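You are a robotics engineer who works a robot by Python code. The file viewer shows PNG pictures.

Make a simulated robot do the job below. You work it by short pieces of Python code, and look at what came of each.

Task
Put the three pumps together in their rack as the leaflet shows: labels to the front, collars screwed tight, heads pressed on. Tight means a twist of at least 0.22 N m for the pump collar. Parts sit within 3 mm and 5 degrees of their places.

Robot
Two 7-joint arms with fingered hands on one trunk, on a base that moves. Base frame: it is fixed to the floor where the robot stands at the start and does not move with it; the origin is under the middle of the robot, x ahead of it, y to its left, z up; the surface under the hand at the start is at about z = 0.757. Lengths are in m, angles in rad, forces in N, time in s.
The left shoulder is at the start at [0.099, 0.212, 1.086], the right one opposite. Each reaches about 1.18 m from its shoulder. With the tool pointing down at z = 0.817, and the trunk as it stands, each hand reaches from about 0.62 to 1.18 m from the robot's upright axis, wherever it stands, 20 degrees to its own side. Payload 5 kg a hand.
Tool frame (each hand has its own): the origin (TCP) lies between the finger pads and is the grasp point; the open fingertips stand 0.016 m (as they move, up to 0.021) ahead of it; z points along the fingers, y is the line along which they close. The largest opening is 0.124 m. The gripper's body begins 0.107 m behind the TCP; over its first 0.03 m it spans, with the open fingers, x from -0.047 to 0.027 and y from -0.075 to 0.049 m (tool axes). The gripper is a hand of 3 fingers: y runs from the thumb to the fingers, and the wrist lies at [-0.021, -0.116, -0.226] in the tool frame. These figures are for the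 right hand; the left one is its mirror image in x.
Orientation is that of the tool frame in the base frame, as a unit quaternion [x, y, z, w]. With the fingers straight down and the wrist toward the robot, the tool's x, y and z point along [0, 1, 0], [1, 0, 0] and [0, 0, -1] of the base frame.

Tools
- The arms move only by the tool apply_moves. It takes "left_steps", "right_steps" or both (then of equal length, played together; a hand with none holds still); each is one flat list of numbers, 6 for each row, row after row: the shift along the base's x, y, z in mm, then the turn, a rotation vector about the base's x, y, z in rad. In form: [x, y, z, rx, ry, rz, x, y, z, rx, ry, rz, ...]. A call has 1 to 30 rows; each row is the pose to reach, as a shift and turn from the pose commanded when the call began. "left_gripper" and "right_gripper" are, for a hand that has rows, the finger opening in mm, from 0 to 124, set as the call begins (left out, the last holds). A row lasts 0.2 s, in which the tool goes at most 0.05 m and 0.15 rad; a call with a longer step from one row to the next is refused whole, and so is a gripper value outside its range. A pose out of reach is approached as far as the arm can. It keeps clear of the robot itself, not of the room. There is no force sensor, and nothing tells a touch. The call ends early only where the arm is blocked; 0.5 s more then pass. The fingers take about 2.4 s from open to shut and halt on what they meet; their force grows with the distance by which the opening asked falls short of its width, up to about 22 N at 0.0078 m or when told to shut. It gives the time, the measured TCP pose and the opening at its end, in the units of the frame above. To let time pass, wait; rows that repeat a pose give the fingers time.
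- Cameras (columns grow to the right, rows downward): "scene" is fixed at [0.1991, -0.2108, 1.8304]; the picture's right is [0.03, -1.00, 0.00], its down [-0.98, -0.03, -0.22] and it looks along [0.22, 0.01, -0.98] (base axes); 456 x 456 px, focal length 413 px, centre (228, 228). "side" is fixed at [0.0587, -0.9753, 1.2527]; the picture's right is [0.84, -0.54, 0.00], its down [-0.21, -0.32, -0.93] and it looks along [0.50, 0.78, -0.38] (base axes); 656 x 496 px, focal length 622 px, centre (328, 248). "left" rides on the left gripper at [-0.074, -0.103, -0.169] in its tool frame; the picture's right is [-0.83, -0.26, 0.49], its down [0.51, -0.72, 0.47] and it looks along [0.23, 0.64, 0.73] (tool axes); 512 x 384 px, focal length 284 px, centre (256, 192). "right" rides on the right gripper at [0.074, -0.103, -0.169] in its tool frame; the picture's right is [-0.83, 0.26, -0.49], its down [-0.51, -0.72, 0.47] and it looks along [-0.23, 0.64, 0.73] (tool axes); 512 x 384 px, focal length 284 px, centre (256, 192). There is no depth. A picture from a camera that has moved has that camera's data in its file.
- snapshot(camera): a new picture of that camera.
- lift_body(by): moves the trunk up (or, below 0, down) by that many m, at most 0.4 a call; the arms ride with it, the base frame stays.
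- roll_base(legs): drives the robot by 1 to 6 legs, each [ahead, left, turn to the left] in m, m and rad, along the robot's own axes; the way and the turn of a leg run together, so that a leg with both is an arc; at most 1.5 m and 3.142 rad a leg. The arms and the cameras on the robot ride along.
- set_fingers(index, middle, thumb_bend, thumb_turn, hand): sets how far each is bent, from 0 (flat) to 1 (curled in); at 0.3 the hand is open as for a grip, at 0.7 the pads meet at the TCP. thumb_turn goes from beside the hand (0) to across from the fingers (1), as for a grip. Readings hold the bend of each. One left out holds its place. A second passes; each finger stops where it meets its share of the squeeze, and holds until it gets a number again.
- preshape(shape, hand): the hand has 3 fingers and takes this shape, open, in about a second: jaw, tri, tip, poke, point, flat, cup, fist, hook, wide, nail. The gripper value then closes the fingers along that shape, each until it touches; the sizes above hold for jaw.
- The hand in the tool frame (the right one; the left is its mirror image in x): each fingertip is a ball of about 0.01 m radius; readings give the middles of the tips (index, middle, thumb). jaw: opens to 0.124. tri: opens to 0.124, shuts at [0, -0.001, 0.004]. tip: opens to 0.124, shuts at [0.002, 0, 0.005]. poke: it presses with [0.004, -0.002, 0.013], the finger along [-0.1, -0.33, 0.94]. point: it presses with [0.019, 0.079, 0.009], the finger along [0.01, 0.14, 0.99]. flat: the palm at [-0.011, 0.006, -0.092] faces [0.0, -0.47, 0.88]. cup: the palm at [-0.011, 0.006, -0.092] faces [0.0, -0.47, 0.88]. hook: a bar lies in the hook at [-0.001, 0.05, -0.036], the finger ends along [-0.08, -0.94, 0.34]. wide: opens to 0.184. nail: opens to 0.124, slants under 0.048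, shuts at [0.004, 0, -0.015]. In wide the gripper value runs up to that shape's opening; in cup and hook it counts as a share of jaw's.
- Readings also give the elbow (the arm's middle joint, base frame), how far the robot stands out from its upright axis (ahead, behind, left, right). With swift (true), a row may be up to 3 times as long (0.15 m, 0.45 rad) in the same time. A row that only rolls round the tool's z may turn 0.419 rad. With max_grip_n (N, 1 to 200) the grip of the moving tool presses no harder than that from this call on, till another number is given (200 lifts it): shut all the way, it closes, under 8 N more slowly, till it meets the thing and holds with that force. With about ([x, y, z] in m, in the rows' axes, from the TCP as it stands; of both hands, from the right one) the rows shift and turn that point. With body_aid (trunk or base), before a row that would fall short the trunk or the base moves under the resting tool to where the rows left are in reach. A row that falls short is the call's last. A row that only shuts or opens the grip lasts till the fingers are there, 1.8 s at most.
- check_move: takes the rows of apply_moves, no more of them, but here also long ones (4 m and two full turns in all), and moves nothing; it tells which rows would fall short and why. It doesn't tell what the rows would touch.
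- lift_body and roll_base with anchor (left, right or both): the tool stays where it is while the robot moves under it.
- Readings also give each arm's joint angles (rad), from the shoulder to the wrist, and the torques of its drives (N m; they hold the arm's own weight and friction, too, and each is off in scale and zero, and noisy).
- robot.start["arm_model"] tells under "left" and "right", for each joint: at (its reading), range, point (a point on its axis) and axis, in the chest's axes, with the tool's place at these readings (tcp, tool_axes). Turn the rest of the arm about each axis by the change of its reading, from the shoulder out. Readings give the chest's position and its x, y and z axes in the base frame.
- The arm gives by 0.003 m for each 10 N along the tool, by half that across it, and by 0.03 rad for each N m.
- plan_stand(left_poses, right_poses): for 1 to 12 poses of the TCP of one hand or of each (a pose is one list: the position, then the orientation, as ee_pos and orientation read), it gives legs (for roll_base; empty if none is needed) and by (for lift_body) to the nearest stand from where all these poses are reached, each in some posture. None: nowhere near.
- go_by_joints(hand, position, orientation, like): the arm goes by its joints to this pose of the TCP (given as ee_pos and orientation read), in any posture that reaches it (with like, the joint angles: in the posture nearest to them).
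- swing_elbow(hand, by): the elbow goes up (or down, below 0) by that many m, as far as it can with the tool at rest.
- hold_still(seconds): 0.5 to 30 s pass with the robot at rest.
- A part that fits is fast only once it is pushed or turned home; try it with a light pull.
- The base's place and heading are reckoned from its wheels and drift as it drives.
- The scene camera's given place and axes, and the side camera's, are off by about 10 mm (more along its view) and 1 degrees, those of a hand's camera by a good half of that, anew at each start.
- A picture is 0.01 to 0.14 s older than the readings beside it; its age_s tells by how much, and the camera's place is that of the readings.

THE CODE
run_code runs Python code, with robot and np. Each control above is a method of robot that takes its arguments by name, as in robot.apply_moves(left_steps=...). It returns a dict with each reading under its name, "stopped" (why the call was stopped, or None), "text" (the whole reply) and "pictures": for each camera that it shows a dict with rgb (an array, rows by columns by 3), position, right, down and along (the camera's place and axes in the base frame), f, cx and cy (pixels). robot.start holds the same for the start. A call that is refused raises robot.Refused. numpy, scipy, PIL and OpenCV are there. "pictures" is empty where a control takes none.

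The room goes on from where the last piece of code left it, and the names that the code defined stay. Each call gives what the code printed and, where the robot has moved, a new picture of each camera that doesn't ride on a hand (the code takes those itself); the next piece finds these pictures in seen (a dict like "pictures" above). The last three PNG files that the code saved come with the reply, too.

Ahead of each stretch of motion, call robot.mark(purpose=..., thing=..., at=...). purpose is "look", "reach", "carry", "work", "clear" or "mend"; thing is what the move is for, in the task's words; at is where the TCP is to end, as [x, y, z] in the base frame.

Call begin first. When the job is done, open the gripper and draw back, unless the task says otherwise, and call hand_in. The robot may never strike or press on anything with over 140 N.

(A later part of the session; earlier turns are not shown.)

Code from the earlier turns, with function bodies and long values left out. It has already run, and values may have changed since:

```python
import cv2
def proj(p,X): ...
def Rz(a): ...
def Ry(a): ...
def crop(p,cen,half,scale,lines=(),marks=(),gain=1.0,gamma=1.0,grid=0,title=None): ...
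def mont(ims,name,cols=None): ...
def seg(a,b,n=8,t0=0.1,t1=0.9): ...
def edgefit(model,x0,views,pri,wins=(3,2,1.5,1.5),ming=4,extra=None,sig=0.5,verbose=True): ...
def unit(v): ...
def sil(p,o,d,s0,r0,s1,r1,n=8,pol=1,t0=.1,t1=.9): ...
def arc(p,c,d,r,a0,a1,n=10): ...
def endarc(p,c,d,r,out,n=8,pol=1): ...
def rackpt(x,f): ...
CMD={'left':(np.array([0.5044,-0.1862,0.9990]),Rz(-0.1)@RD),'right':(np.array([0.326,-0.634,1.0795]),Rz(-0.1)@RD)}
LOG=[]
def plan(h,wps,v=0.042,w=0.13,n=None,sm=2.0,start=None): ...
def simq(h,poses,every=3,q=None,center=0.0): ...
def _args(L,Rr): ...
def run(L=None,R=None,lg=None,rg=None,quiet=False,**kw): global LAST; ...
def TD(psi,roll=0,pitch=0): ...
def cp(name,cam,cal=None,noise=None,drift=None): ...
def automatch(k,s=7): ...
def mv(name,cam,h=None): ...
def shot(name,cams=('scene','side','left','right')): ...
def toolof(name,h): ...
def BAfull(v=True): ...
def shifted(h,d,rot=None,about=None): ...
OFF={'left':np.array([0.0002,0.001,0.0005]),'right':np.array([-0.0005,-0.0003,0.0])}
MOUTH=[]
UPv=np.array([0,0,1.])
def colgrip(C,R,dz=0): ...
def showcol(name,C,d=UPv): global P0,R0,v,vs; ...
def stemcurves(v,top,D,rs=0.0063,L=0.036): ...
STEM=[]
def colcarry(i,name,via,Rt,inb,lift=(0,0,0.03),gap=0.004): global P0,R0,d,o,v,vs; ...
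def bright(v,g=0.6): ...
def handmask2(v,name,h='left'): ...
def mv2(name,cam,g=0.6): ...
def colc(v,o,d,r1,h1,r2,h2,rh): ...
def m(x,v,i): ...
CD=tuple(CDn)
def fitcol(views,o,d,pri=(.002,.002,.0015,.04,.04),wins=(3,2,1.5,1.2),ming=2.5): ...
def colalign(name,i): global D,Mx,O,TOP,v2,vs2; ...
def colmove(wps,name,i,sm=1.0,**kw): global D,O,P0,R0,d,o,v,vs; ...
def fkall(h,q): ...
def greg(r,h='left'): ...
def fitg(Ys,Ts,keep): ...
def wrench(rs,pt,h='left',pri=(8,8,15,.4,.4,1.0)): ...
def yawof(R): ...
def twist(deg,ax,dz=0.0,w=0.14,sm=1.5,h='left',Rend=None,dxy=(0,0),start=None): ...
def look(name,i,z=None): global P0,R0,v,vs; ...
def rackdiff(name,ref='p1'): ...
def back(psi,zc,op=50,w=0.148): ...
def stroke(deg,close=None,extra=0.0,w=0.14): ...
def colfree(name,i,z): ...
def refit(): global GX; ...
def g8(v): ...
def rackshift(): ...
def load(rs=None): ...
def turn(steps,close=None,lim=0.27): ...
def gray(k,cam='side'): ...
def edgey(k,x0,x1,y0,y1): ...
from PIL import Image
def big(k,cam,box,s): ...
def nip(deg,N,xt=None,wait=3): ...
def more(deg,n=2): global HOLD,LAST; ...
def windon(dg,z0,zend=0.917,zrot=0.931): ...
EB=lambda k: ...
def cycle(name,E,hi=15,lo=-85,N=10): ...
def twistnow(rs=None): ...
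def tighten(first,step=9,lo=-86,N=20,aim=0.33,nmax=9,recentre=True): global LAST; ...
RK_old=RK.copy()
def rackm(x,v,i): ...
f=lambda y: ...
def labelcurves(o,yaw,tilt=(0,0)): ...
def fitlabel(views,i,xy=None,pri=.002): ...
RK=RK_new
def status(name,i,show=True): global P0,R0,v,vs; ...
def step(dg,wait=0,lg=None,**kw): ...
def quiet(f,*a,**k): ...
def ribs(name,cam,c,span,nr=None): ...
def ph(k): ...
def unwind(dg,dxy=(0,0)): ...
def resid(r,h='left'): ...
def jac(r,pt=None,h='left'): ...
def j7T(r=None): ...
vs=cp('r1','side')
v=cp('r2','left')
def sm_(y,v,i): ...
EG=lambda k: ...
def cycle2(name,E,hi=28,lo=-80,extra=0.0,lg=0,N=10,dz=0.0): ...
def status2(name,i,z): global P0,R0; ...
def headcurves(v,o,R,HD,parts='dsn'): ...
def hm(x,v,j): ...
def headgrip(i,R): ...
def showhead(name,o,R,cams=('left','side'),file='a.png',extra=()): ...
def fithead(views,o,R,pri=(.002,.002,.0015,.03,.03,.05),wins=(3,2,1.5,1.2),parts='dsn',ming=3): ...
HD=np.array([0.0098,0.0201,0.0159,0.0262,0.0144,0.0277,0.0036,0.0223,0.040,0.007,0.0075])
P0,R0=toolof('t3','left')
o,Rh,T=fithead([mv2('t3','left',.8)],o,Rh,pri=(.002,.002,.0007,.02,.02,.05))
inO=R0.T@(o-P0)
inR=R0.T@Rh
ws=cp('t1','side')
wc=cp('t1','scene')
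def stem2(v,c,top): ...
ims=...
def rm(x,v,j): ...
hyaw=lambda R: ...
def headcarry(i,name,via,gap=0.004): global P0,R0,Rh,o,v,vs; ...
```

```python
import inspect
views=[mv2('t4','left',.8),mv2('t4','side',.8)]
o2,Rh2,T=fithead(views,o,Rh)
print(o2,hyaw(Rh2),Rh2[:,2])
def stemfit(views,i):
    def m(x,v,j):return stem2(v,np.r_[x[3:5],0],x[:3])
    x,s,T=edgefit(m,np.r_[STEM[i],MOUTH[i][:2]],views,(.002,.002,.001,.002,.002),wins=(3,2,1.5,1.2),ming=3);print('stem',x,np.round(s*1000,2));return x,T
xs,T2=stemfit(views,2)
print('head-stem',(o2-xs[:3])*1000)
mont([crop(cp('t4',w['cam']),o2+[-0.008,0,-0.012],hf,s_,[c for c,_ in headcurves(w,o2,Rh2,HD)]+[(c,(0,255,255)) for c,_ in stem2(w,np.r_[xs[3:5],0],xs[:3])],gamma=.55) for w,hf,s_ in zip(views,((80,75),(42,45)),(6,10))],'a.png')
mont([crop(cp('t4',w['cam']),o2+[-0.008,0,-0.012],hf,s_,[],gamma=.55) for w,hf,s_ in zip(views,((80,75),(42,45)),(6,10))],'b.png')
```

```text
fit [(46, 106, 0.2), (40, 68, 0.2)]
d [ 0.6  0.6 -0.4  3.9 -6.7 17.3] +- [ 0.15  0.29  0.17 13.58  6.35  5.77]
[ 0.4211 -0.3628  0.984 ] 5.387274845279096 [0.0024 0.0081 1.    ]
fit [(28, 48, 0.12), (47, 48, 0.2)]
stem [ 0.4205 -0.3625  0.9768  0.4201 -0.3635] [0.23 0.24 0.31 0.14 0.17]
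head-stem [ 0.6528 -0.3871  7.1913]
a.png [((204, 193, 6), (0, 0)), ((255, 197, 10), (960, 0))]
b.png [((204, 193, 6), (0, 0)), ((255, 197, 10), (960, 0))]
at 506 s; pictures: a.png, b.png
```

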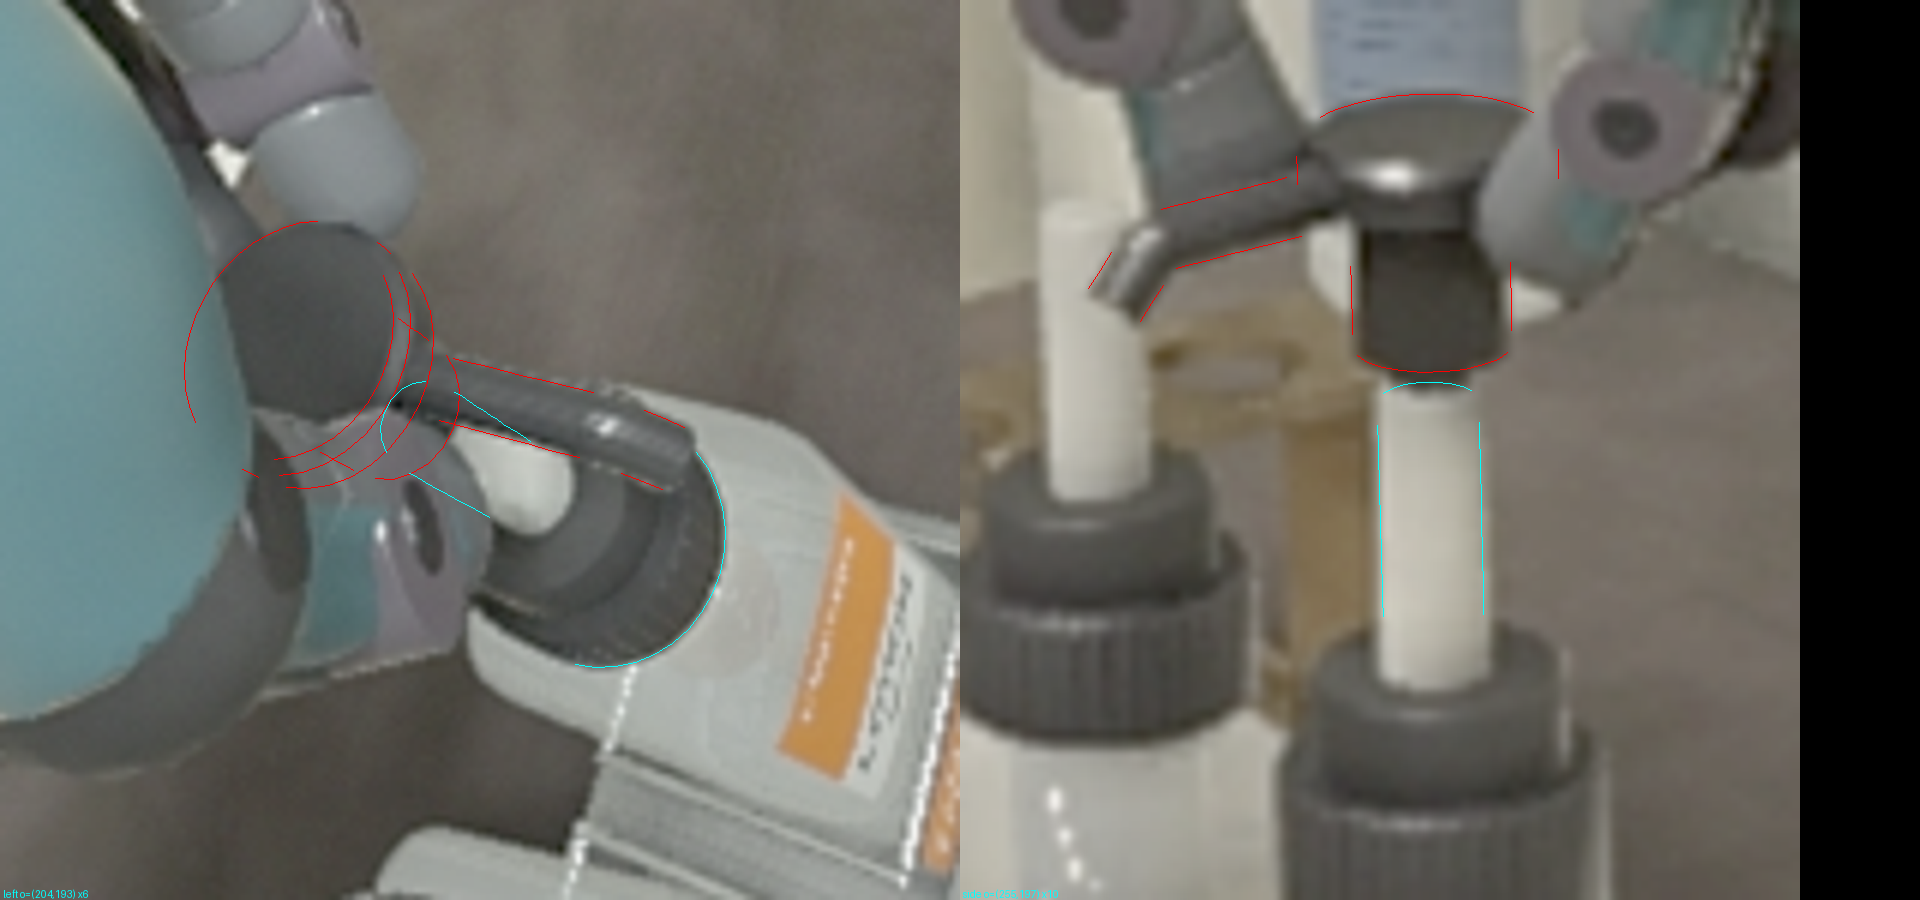

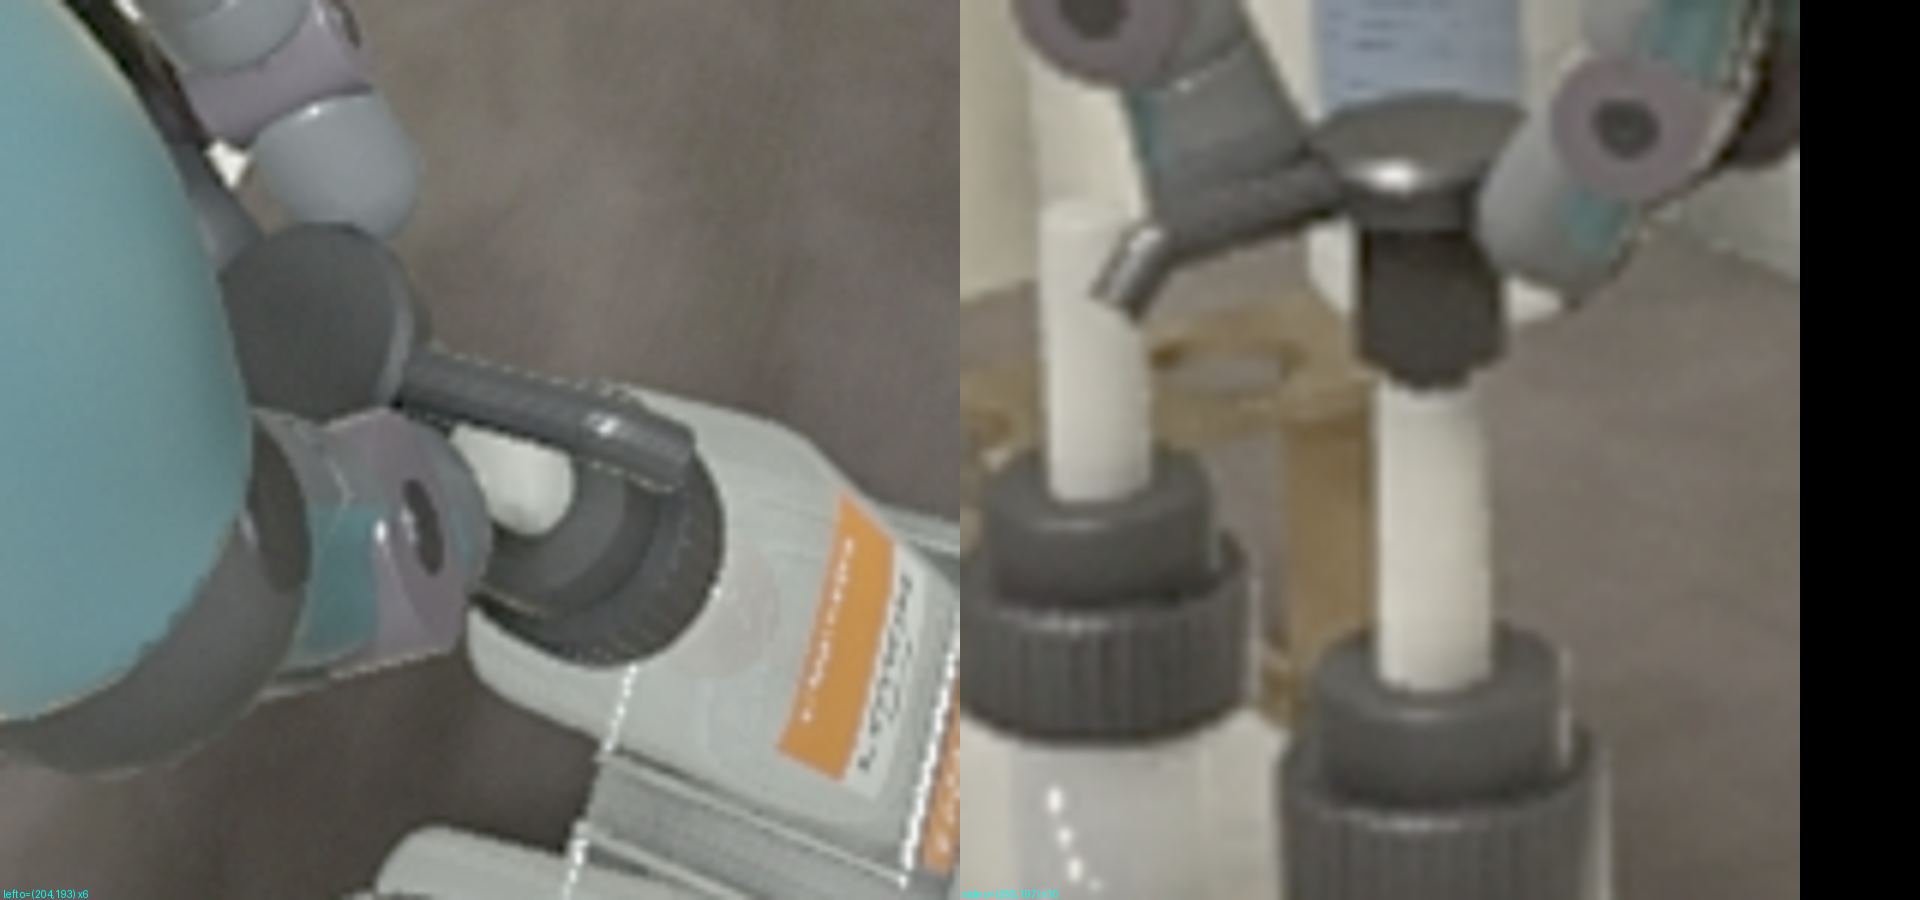

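```python
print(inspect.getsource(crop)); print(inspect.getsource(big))
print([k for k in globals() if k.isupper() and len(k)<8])
w=cp('t4','right');print(proj(w,o2),w['position'])
mont([crop(cp('t4','right'),o2+[0,0,0.0],(40,40),12,[],gamma=.6),crop(cp('t4','side'),o2+[0,0,0.0],(20,20),24,[],gamma=.4)],'a.png')
```

```text
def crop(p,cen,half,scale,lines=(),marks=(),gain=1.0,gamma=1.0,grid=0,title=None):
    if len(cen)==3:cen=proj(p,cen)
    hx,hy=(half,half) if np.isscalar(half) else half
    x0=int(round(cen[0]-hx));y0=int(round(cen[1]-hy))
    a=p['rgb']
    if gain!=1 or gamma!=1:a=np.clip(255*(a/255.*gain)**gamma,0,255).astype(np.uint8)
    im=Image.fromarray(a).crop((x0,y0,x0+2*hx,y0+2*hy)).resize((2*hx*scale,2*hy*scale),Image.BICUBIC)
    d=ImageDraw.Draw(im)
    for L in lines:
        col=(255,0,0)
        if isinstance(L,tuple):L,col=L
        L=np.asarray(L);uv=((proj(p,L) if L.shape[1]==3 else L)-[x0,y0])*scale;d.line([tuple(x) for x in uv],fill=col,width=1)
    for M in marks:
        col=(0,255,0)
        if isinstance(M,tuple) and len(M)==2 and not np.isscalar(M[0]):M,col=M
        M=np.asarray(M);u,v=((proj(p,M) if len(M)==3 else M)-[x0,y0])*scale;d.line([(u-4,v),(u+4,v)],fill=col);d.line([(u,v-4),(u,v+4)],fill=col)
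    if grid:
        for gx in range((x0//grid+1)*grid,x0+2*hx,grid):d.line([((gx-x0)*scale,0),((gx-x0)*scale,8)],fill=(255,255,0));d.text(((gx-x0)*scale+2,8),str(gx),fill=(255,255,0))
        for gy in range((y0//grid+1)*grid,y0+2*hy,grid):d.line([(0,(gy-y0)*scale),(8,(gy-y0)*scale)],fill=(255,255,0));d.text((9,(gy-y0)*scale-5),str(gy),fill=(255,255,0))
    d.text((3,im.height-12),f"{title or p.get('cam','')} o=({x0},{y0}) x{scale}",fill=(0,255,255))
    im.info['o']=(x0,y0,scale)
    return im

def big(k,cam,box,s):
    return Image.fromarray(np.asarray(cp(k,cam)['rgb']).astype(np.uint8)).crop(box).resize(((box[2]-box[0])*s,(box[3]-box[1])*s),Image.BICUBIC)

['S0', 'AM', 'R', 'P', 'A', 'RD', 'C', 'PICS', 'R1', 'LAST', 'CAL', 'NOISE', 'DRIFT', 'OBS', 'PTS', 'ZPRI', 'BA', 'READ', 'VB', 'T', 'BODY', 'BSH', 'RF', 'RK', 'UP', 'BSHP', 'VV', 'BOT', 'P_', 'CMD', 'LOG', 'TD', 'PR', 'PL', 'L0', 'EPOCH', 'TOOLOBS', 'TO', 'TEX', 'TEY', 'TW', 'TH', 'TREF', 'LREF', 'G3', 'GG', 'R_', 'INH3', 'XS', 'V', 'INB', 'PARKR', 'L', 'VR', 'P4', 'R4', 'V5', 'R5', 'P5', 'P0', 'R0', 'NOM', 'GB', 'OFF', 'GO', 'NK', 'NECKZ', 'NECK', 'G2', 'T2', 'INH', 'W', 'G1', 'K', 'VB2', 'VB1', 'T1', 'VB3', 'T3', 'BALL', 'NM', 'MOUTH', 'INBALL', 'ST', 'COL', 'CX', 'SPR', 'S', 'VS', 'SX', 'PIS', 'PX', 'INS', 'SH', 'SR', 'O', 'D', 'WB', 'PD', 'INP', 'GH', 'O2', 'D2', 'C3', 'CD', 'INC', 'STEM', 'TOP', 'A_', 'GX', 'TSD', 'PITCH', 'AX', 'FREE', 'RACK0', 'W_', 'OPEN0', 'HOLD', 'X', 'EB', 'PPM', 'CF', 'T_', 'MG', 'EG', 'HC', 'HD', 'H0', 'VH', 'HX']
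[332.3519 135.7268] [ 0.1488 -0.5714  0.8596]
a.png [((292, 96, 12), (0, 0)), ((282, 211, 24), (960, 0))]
at 506 s; pictures: a.png
```

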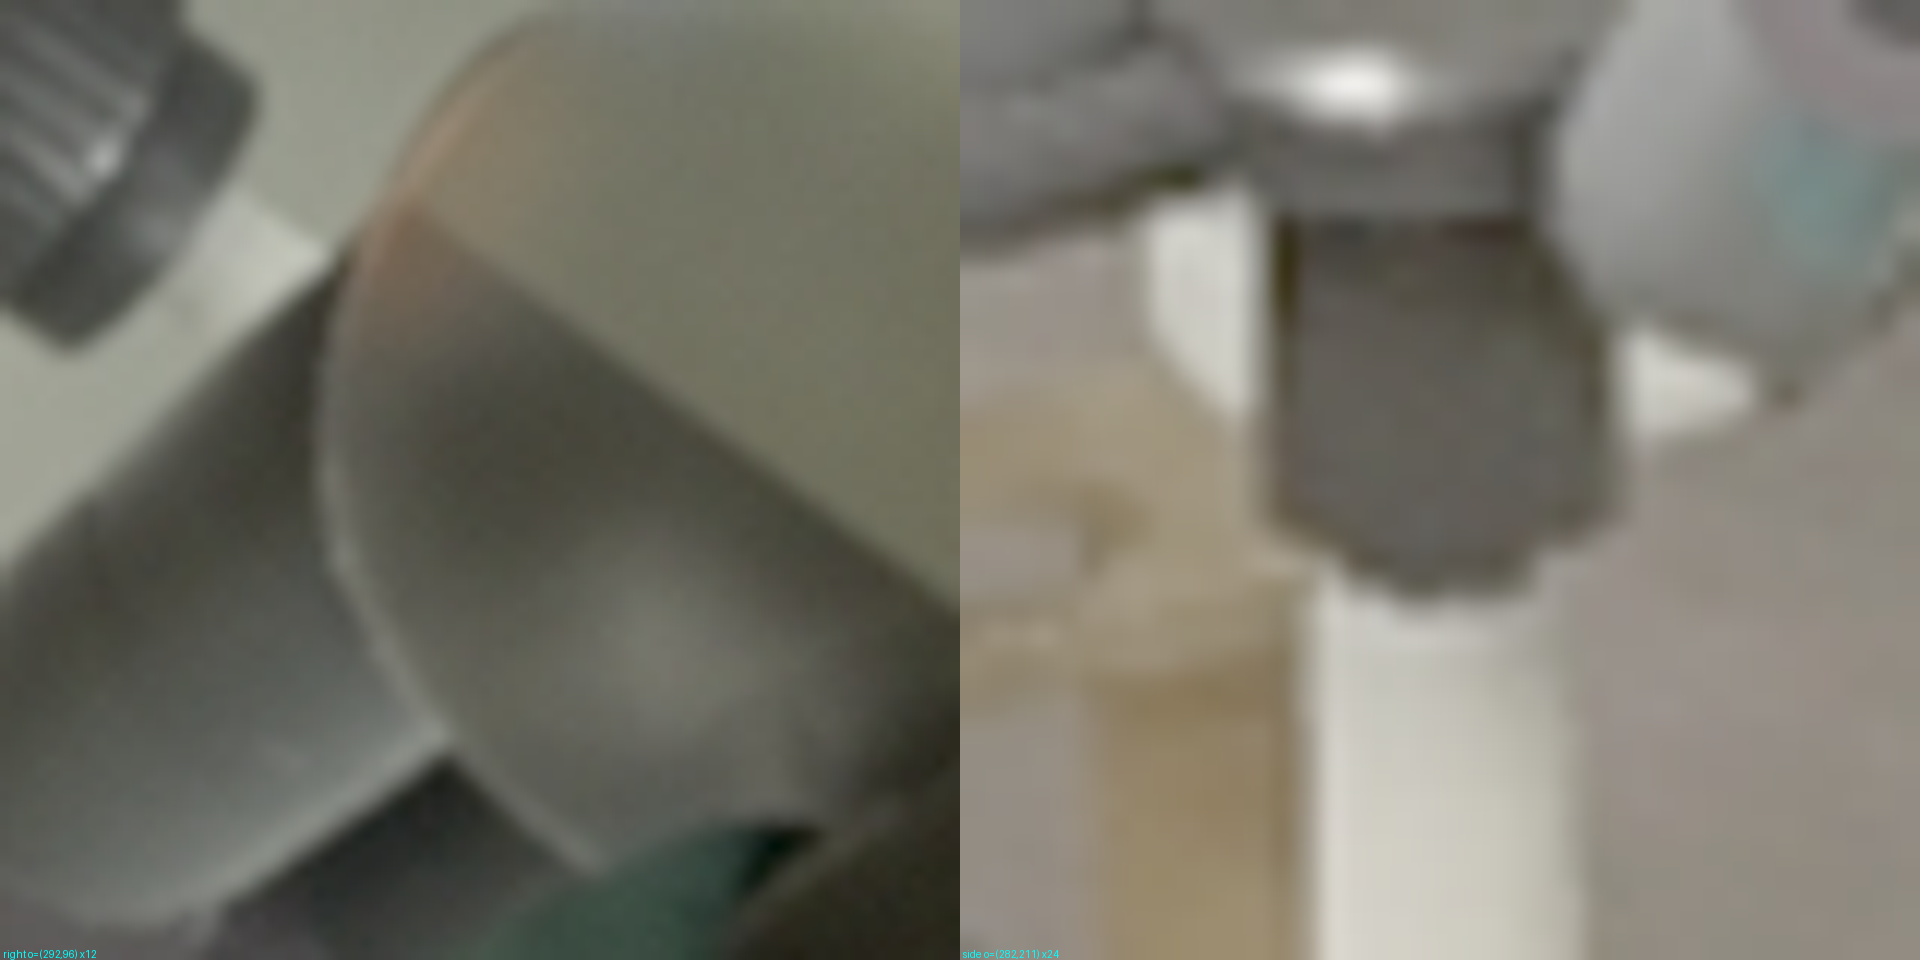

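```python
print('before',load())
tp,Rt=shifted('left',[-0.0003,0.0,-0.014],Rz(-0.7),o2)
PL=plan('left',[(tp,Rt,0.0025)],sm=1)
robot.mark(purpose='work',thing='pump head',at=[float(x) for x in tp-[0,0,0.008]])
r=run(L=PL)
print(load())
shot('u1',('scene','side','left'));automatch(('u1','left'));BAfull(None)
P0,R0=toolof('u1','left');print((P0-CMD['left'][0])*1000)
o=P0+R0@inO;Rh=R0@inR;print(o)
showhead('u1',o,Rh)
```

```text
before (array([-0.9616,  1.5583,  0.8247, -0.3634, -0.2289,  0.003 ]), array([0.7854, 0.8695, 0.7664, 0.2104, 0.2084, 0.114 ]))
left t 508.2 pos [ 0.4172 -0.3659  0.9984] dev mm [0.8 0.8 2.6] mrad [-5. -4.  3.] w 0.0243 q [1.963, 0.635, -1.796, 2.187, 0.929, -0.96, 0.99] elb [0.3069, 0.1654, 1.309]
   tips [[-0.0083, 0.0199, 0.0049], [0.0153, 0.0202, 0.0036], [0.0003, -0.023, 0.003]] bend [0.63, 0.63, 0.62, 1.0] tq [34.35, 2.42, 13.62, 5.92, -0.66, -0.07, -0.25]
(array([-0.8786,  3.0443, -4.6672, -0.4597, -0.0218, -0.2562]), array([0.7858, 0.8711, 0.7708, 0.2097, 0.2085, 0.115 ]))
('u1', 'left') table (20, array([-0.6, -1.5])) leaflet (7, array([ 0.8, -2.5]))
[0.7107 0.6785 4.2761]
[ 0.42   -0.3638  0.9728]
a.png [((194, 192, 6), (0, 0)), ((254, 198, 12), (960, 0))]
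at 508 s; pictures: scene, side, a.png
```

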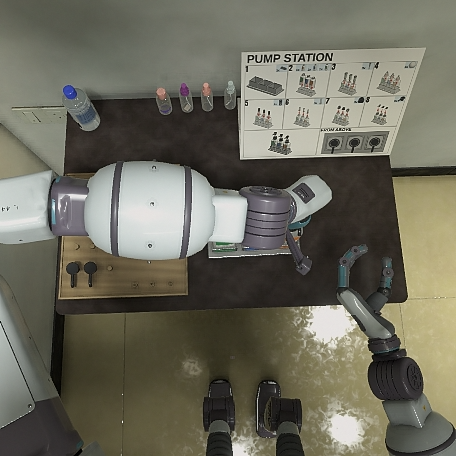

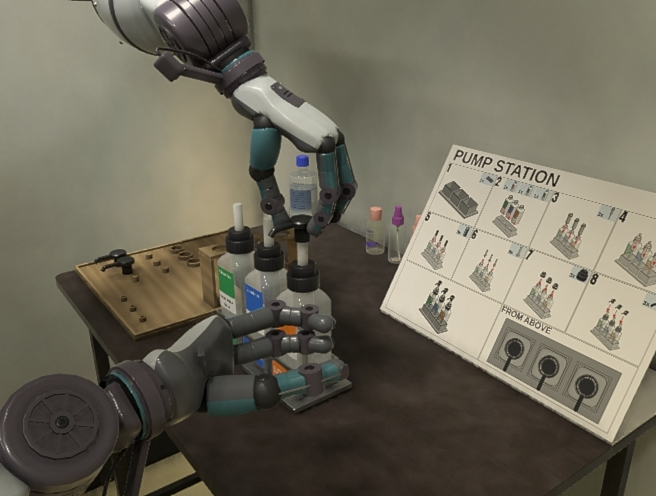

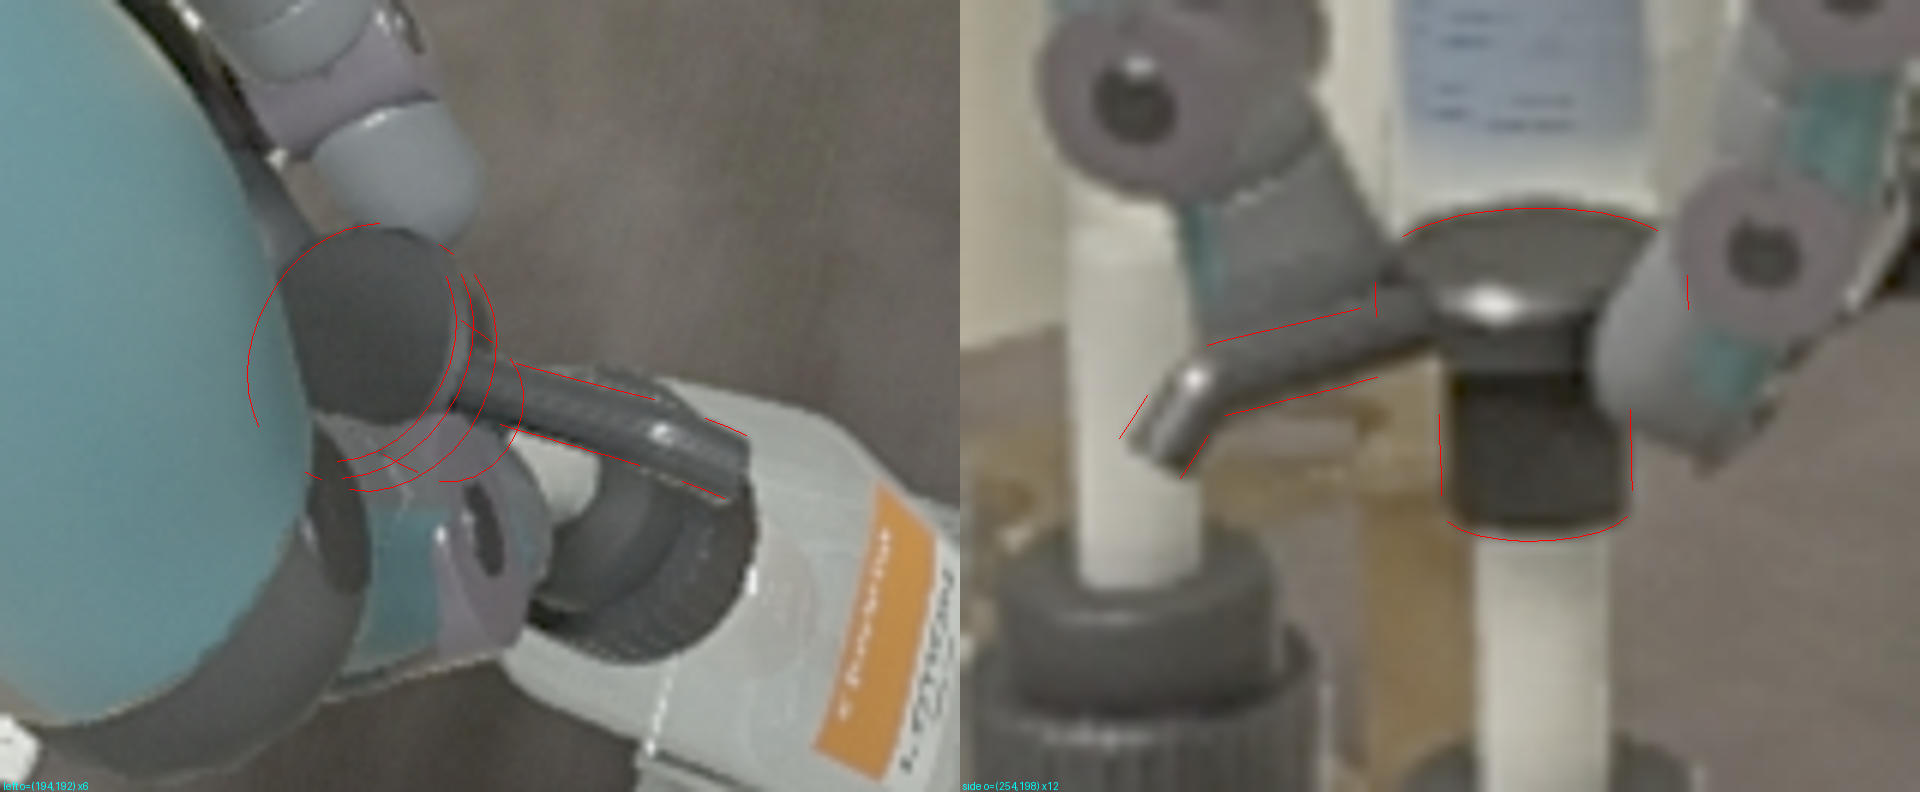

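```python
tp,Rt=shifted('left',[0,0.0,-0.008])
r=run(L=plan('left',[(tp,Rt,0.003)],sm=1))
print(load())
shot('u2',('scene','side','left'));automatch(('u2','left'));BAfull(None)
P0,R0=toolof('u2','left');print((P0-CMD['left'][0])*1000)
o=P0+R0@inO;Rh=R0@inR;print(o)
o2,Rh2,T=fithead([mv2('u2','left',.8),mv2('u2','side',.8)],o,Rh);print(o2,hyaw(Rh2),Rh2[:,2])
showhead('u2',o2,Rh2)
```

```text
left t 509.5 pos [ 0.4164 -0.3654  0.9902] dev mm [0.  1.3 2.4] mrad [-3. -3.  3.] w 0.0195 q [1.946, 0.634, -1.801, 2.183, 0.908, -0.958, 0.995] elb [0.3114, 0.1661, 1.3]
   tips [[-0.0078, 0.0128, 0.0034], [0.0159, 0.0193, 0.0042], [-0.0017, -0.0172, 0.0026]] bend [0.7, 0.65, 0.64, 1.0] tq [37.62, 0.94, 17.12, 6.22, -1.3, 0.54, -0.18]
(array([-0.2324, -0.3489,  0.7073,  0.0914, -0.156 , -0.0487]), array([0.7857, 0.8702, 0.7729, 0.2091, 0.2085, 0.1146]))
('u2', 'left') table (20, array([-0.4, -2.3])) leaflet (7, array([ 0.4, -3.7]))
[0.089  0.9595 1.9895]
[ 0.4194 -0.3635  0.9625]
fit [(15, 106, 0.27), (20, 68, 0.35)]
d [  1.9   0.2   2.5   6.8 -20.2  17.5] +- [ 0.53  0.68  0.34 24.18 16.63 15.43]
[ 0.4213 -0.3634  0.9651] 4.824743454632571 [-0.0122  0.0054  0.9999]
a.png [((191, 190, 6), (0, 0)), ((255, 204, 12), (960, 0))]
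at 510 s; pictures: scene, side, a.png
```

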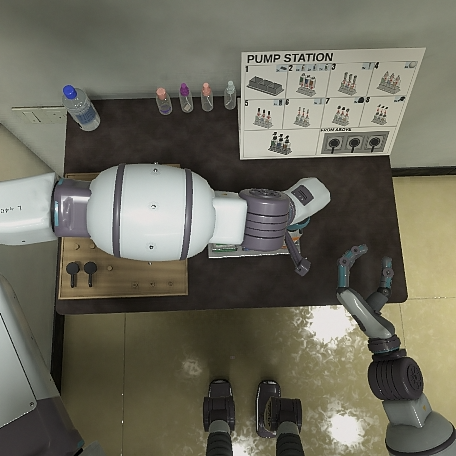

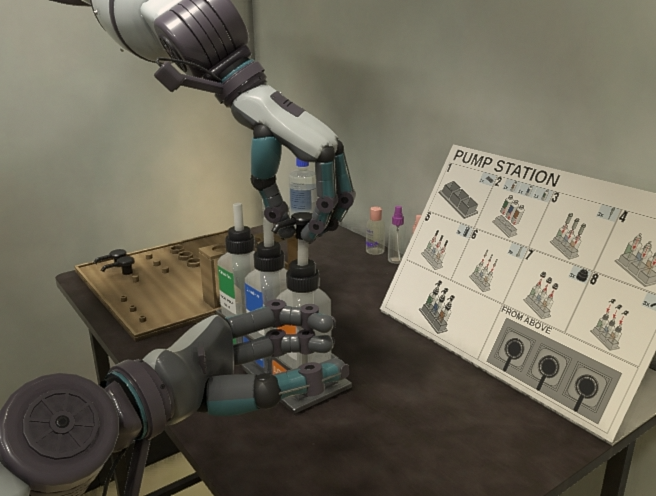

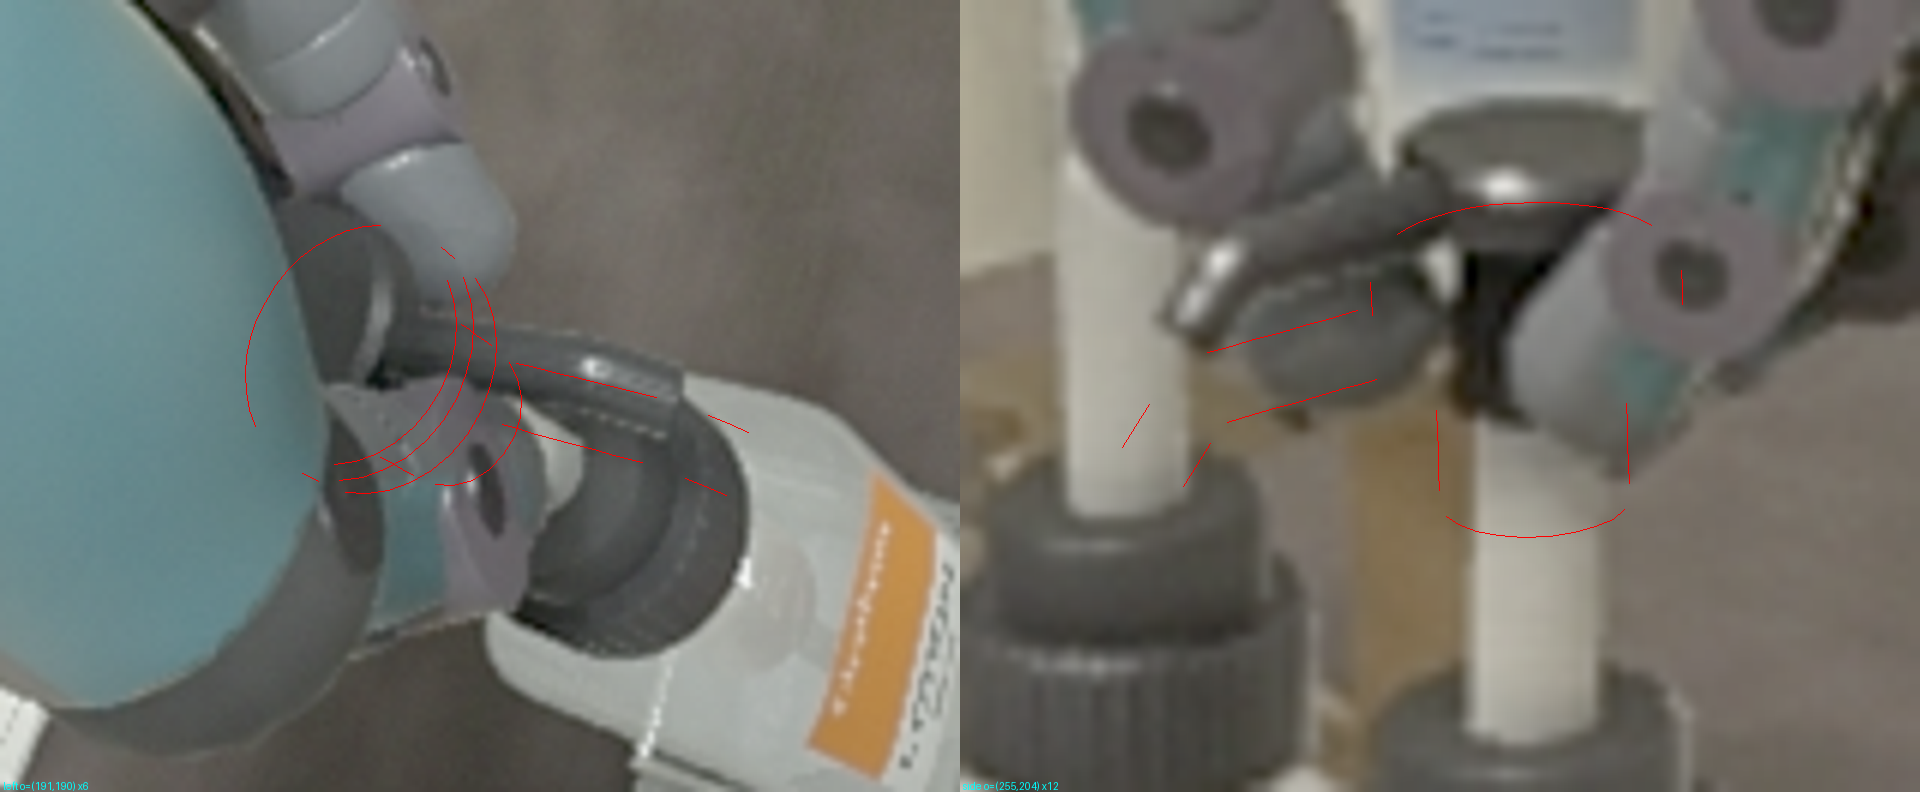

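```python
views=[mv2('u2','left',.8),mv2('u2','side',.8)]
o2,Rh2,T=fithead(views,np.array([0.421,-0.363,0.976]),Rz(12),pri=(.002,.002,.002,.03,.03,.15),wins=(5,3,2,1.5,1.2),parts='dn');print(o2,hyaw(Rh2),Rh2[:,2])
o2,Rh2,T=fithead(views,o2,Rh2,pri=(.002,.002,.002,.03,.03,.15),wins=(2,1.5,1.2));print(o2,hyaw(Rh2),Rh2[:,2])
showhead('u2',o2,Rh2)
for k in LOG[-4:]:
    print(k[0],(k[1]['left'][1][0]-k[1]['left'][0][0])*1000)
```

```text
fit [(11, 86, 0.35), (14, 48, 0.12)]
d [  2.7   0.8  -0.2   5.4 -11.5  24.5] +- [ 0.42  0.56  0.27 25.63 12.37 12.81]
[ 0.4237 -0.3622  0.9758] 13.404498534884784 [-0.0115 -0.0055  0.9999]
fit [(11, 106, 0.24), (19, 68, 0.1)]
d [ 0.2  0.1 -0.  -0.8 -3.7  2.8] +- [ 0.32  0.48  0.25 23.79 10.71 11.84]
[ 0.4239 -0.362   0.9758] 13.565133626375614 [-0.0152 -0.0048  0.9999]
a.png [((181, 184, 6), (0, 0)), ((257, 195, 12), (960, 0))]
502.6 [-0.731   0.1652  1.0115]
506.5 [ 0.2804 -1.0949  2.5795]
508.2 [0.8272 0.7508 2.5795]
509.5 [0.0272 1.2508 2.3795]
at 510 s; pictures: a.png
```

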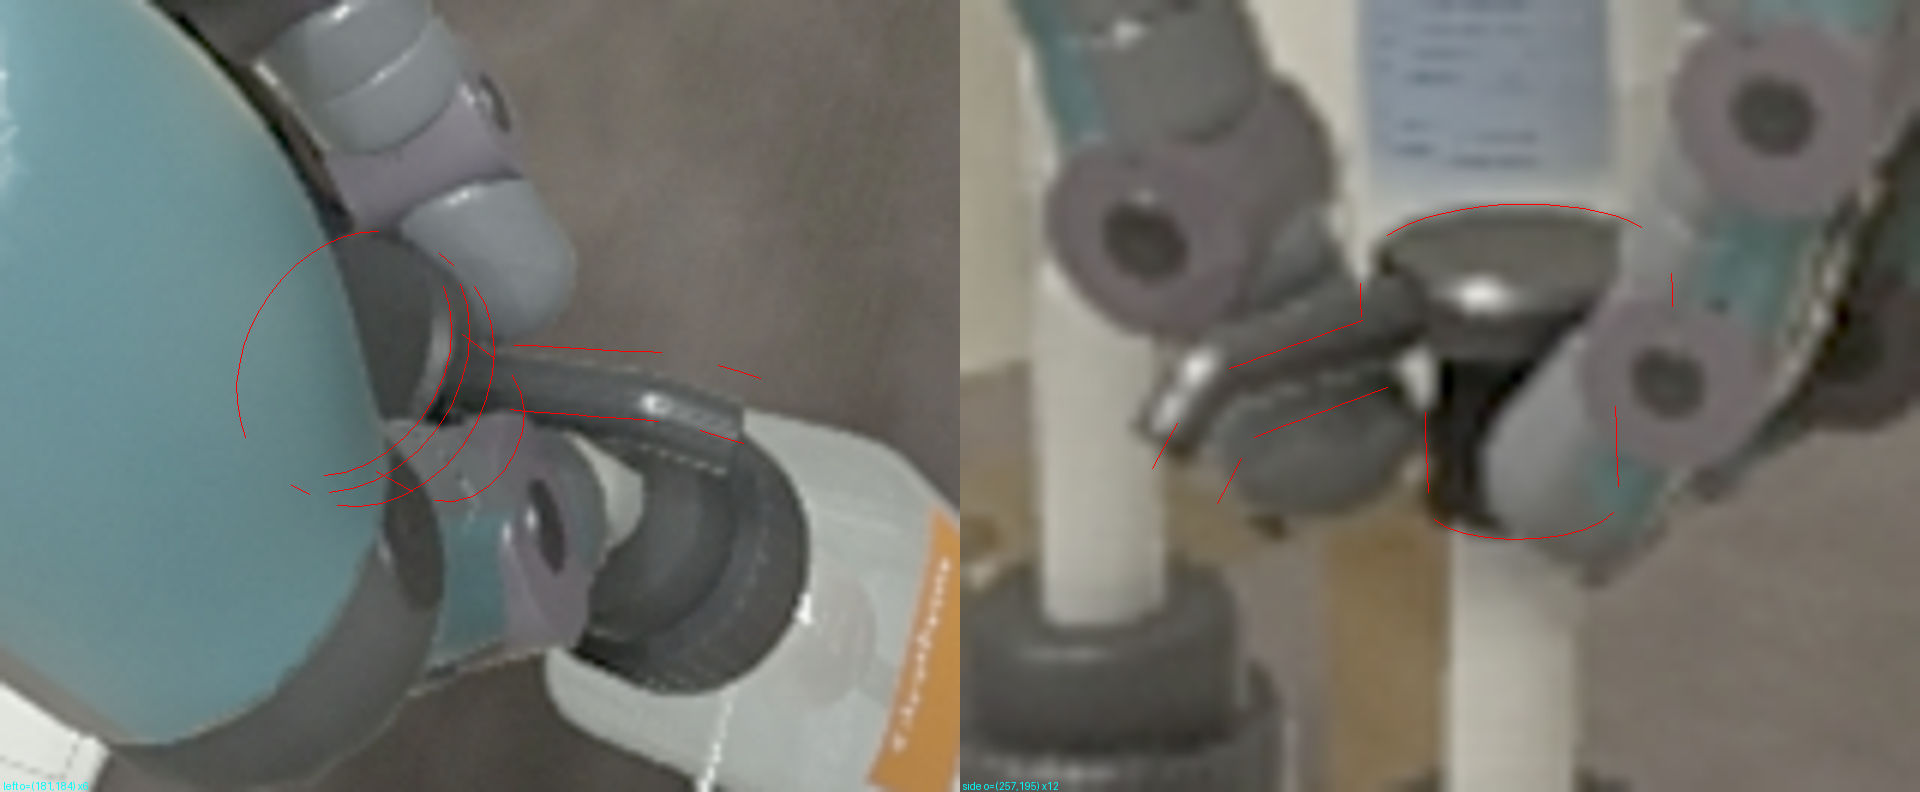

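```python
views=[bright(cp('u2','left'),.8),bright(cp('u2','side'),.8)]
views=[mv2('u2','left',.8),mv2('u2','side',.8)]
for y0 in (4,7):
    o2,Rh2,T=fithead(views,np.array([0.4225,-0.3622,0.9768]),Rz(y0),pri=(.002,.002,.002,.02,.02,.1),wins=(2.5,2,1.5,1.2));print(o2,hyaw(Rh2),Rh2[:,2])
showhead('u2',o2,Rh2)
```

```text
fit [(14, 106, 0.35), (21, 68, 0.12)]
d [ 1.2 -0.  -0.9 -4.8 -9.4 -7. ] +- [ 0.32  0.47  0.24 17.74  9.8  11.88]
[ 0.4237 -0.3622  0.9759] 3.600833558077719 [-0.0094  0.0049  0.9999]
fit [(9, 106, 0.17), (20, 68, 0.1)]
d [  0.7  -0.4  -0.7  -2.7   1.6 -20.8] +- [ 0.29  0.59  0.27 17.64  9.78 15.47]
[ 0.4232 -0.3626  0.9761] 5.807644400187297 [0.0016 0.0027 1.    ]
a.png [((181, 185, 6), (0, 0)), ((256, 195, 12), (960, 0))]
at 510 s; pictures: a.png
```

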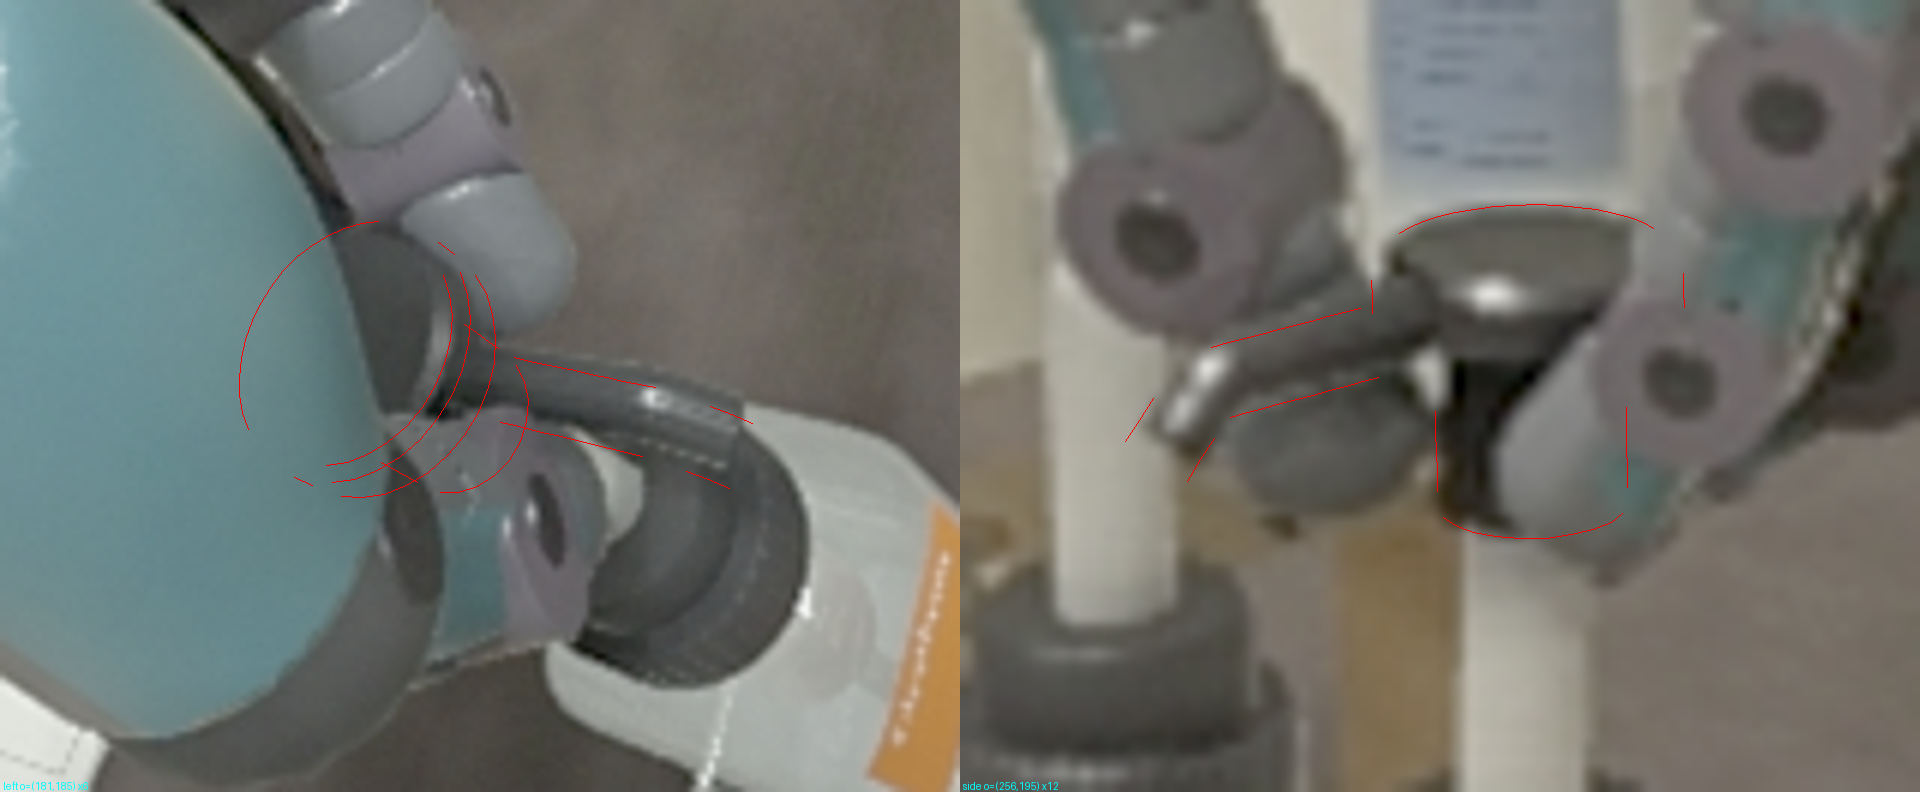

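```python
vl=mv2('u2','left',.8);vsd=mv2('u2','side',.8)
ml=np.ones_like(vl['mask']);M=np.zeros(ml.shape,np.uint8);cv2.fillPoly(M,[np.array([(150,150),(215,192),(229,213),(239,233),(245,253),(262,253),(262,295),(150,295)],np.int32)],1);vl['mask']=M==0
M=np.zeros(vsd['mask'].shape,np.uint8);cv2.fillPoly(M,[np.array([(311,205),(311,220),(300,232),(301,240),(312,245),(340,230),(340,200)],np.int32)],1);vsd['mask']=M==0
for y0,t0 in ((8,3),(9,4),(7,2)):
    o2,Rh2,T=fithead([vl,vsd],np.array([0.4222,-0.3622,0.9765]),Ry(t0)@Rz(y0),pri=(.002,.002,.002,.05,.05,.1),wins=(2.5,2,1.5,1.2));print(o2,hyaw(Rh2),Rh2[:,2])
showhead('u2',o2,Rh2)
```

```text
fit [(44, 106, 0.15), (48, 68, 0.17)]
d [  1.2  -0.   -0.4 -17.3  10.5   8.1] +- [ 0.17  0.29  0.18 13.02  7.24  4.71]
[ 0.4234 -0.3622  0.9761] 8.425093582495654 [0.0627 0.0177 0.9979]
fit [(44, 106, 0.15), (48, 68, 0.17)]
d [  1.1  -0.   -0.4 -19.1  -7.2  -9.2] +- [ 0.17  0.29  0.18 12.97  7.3   4.71]
[ 0.4233 -0.3622  0.9761] 8.420040879831546 [0.0627 0.0184 0.9979]
fit [(44, 106, 0.15), (47, 68, 0.18)]
d [  1.2  -0.1  -0.4 -17.6  27.1  25.3] +- [ 0.17  0.29  0.18 13.09  7.18  4.66]
[ 0.4234 -0.3623  0.9761] 8.416923215623001 [0.0618 0.0188 0.9979]
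a.png [((179, 185, 6), (0, 0)), ((256, 194, 12), (960, 0))]
at 510 s; pictures: a.png
```

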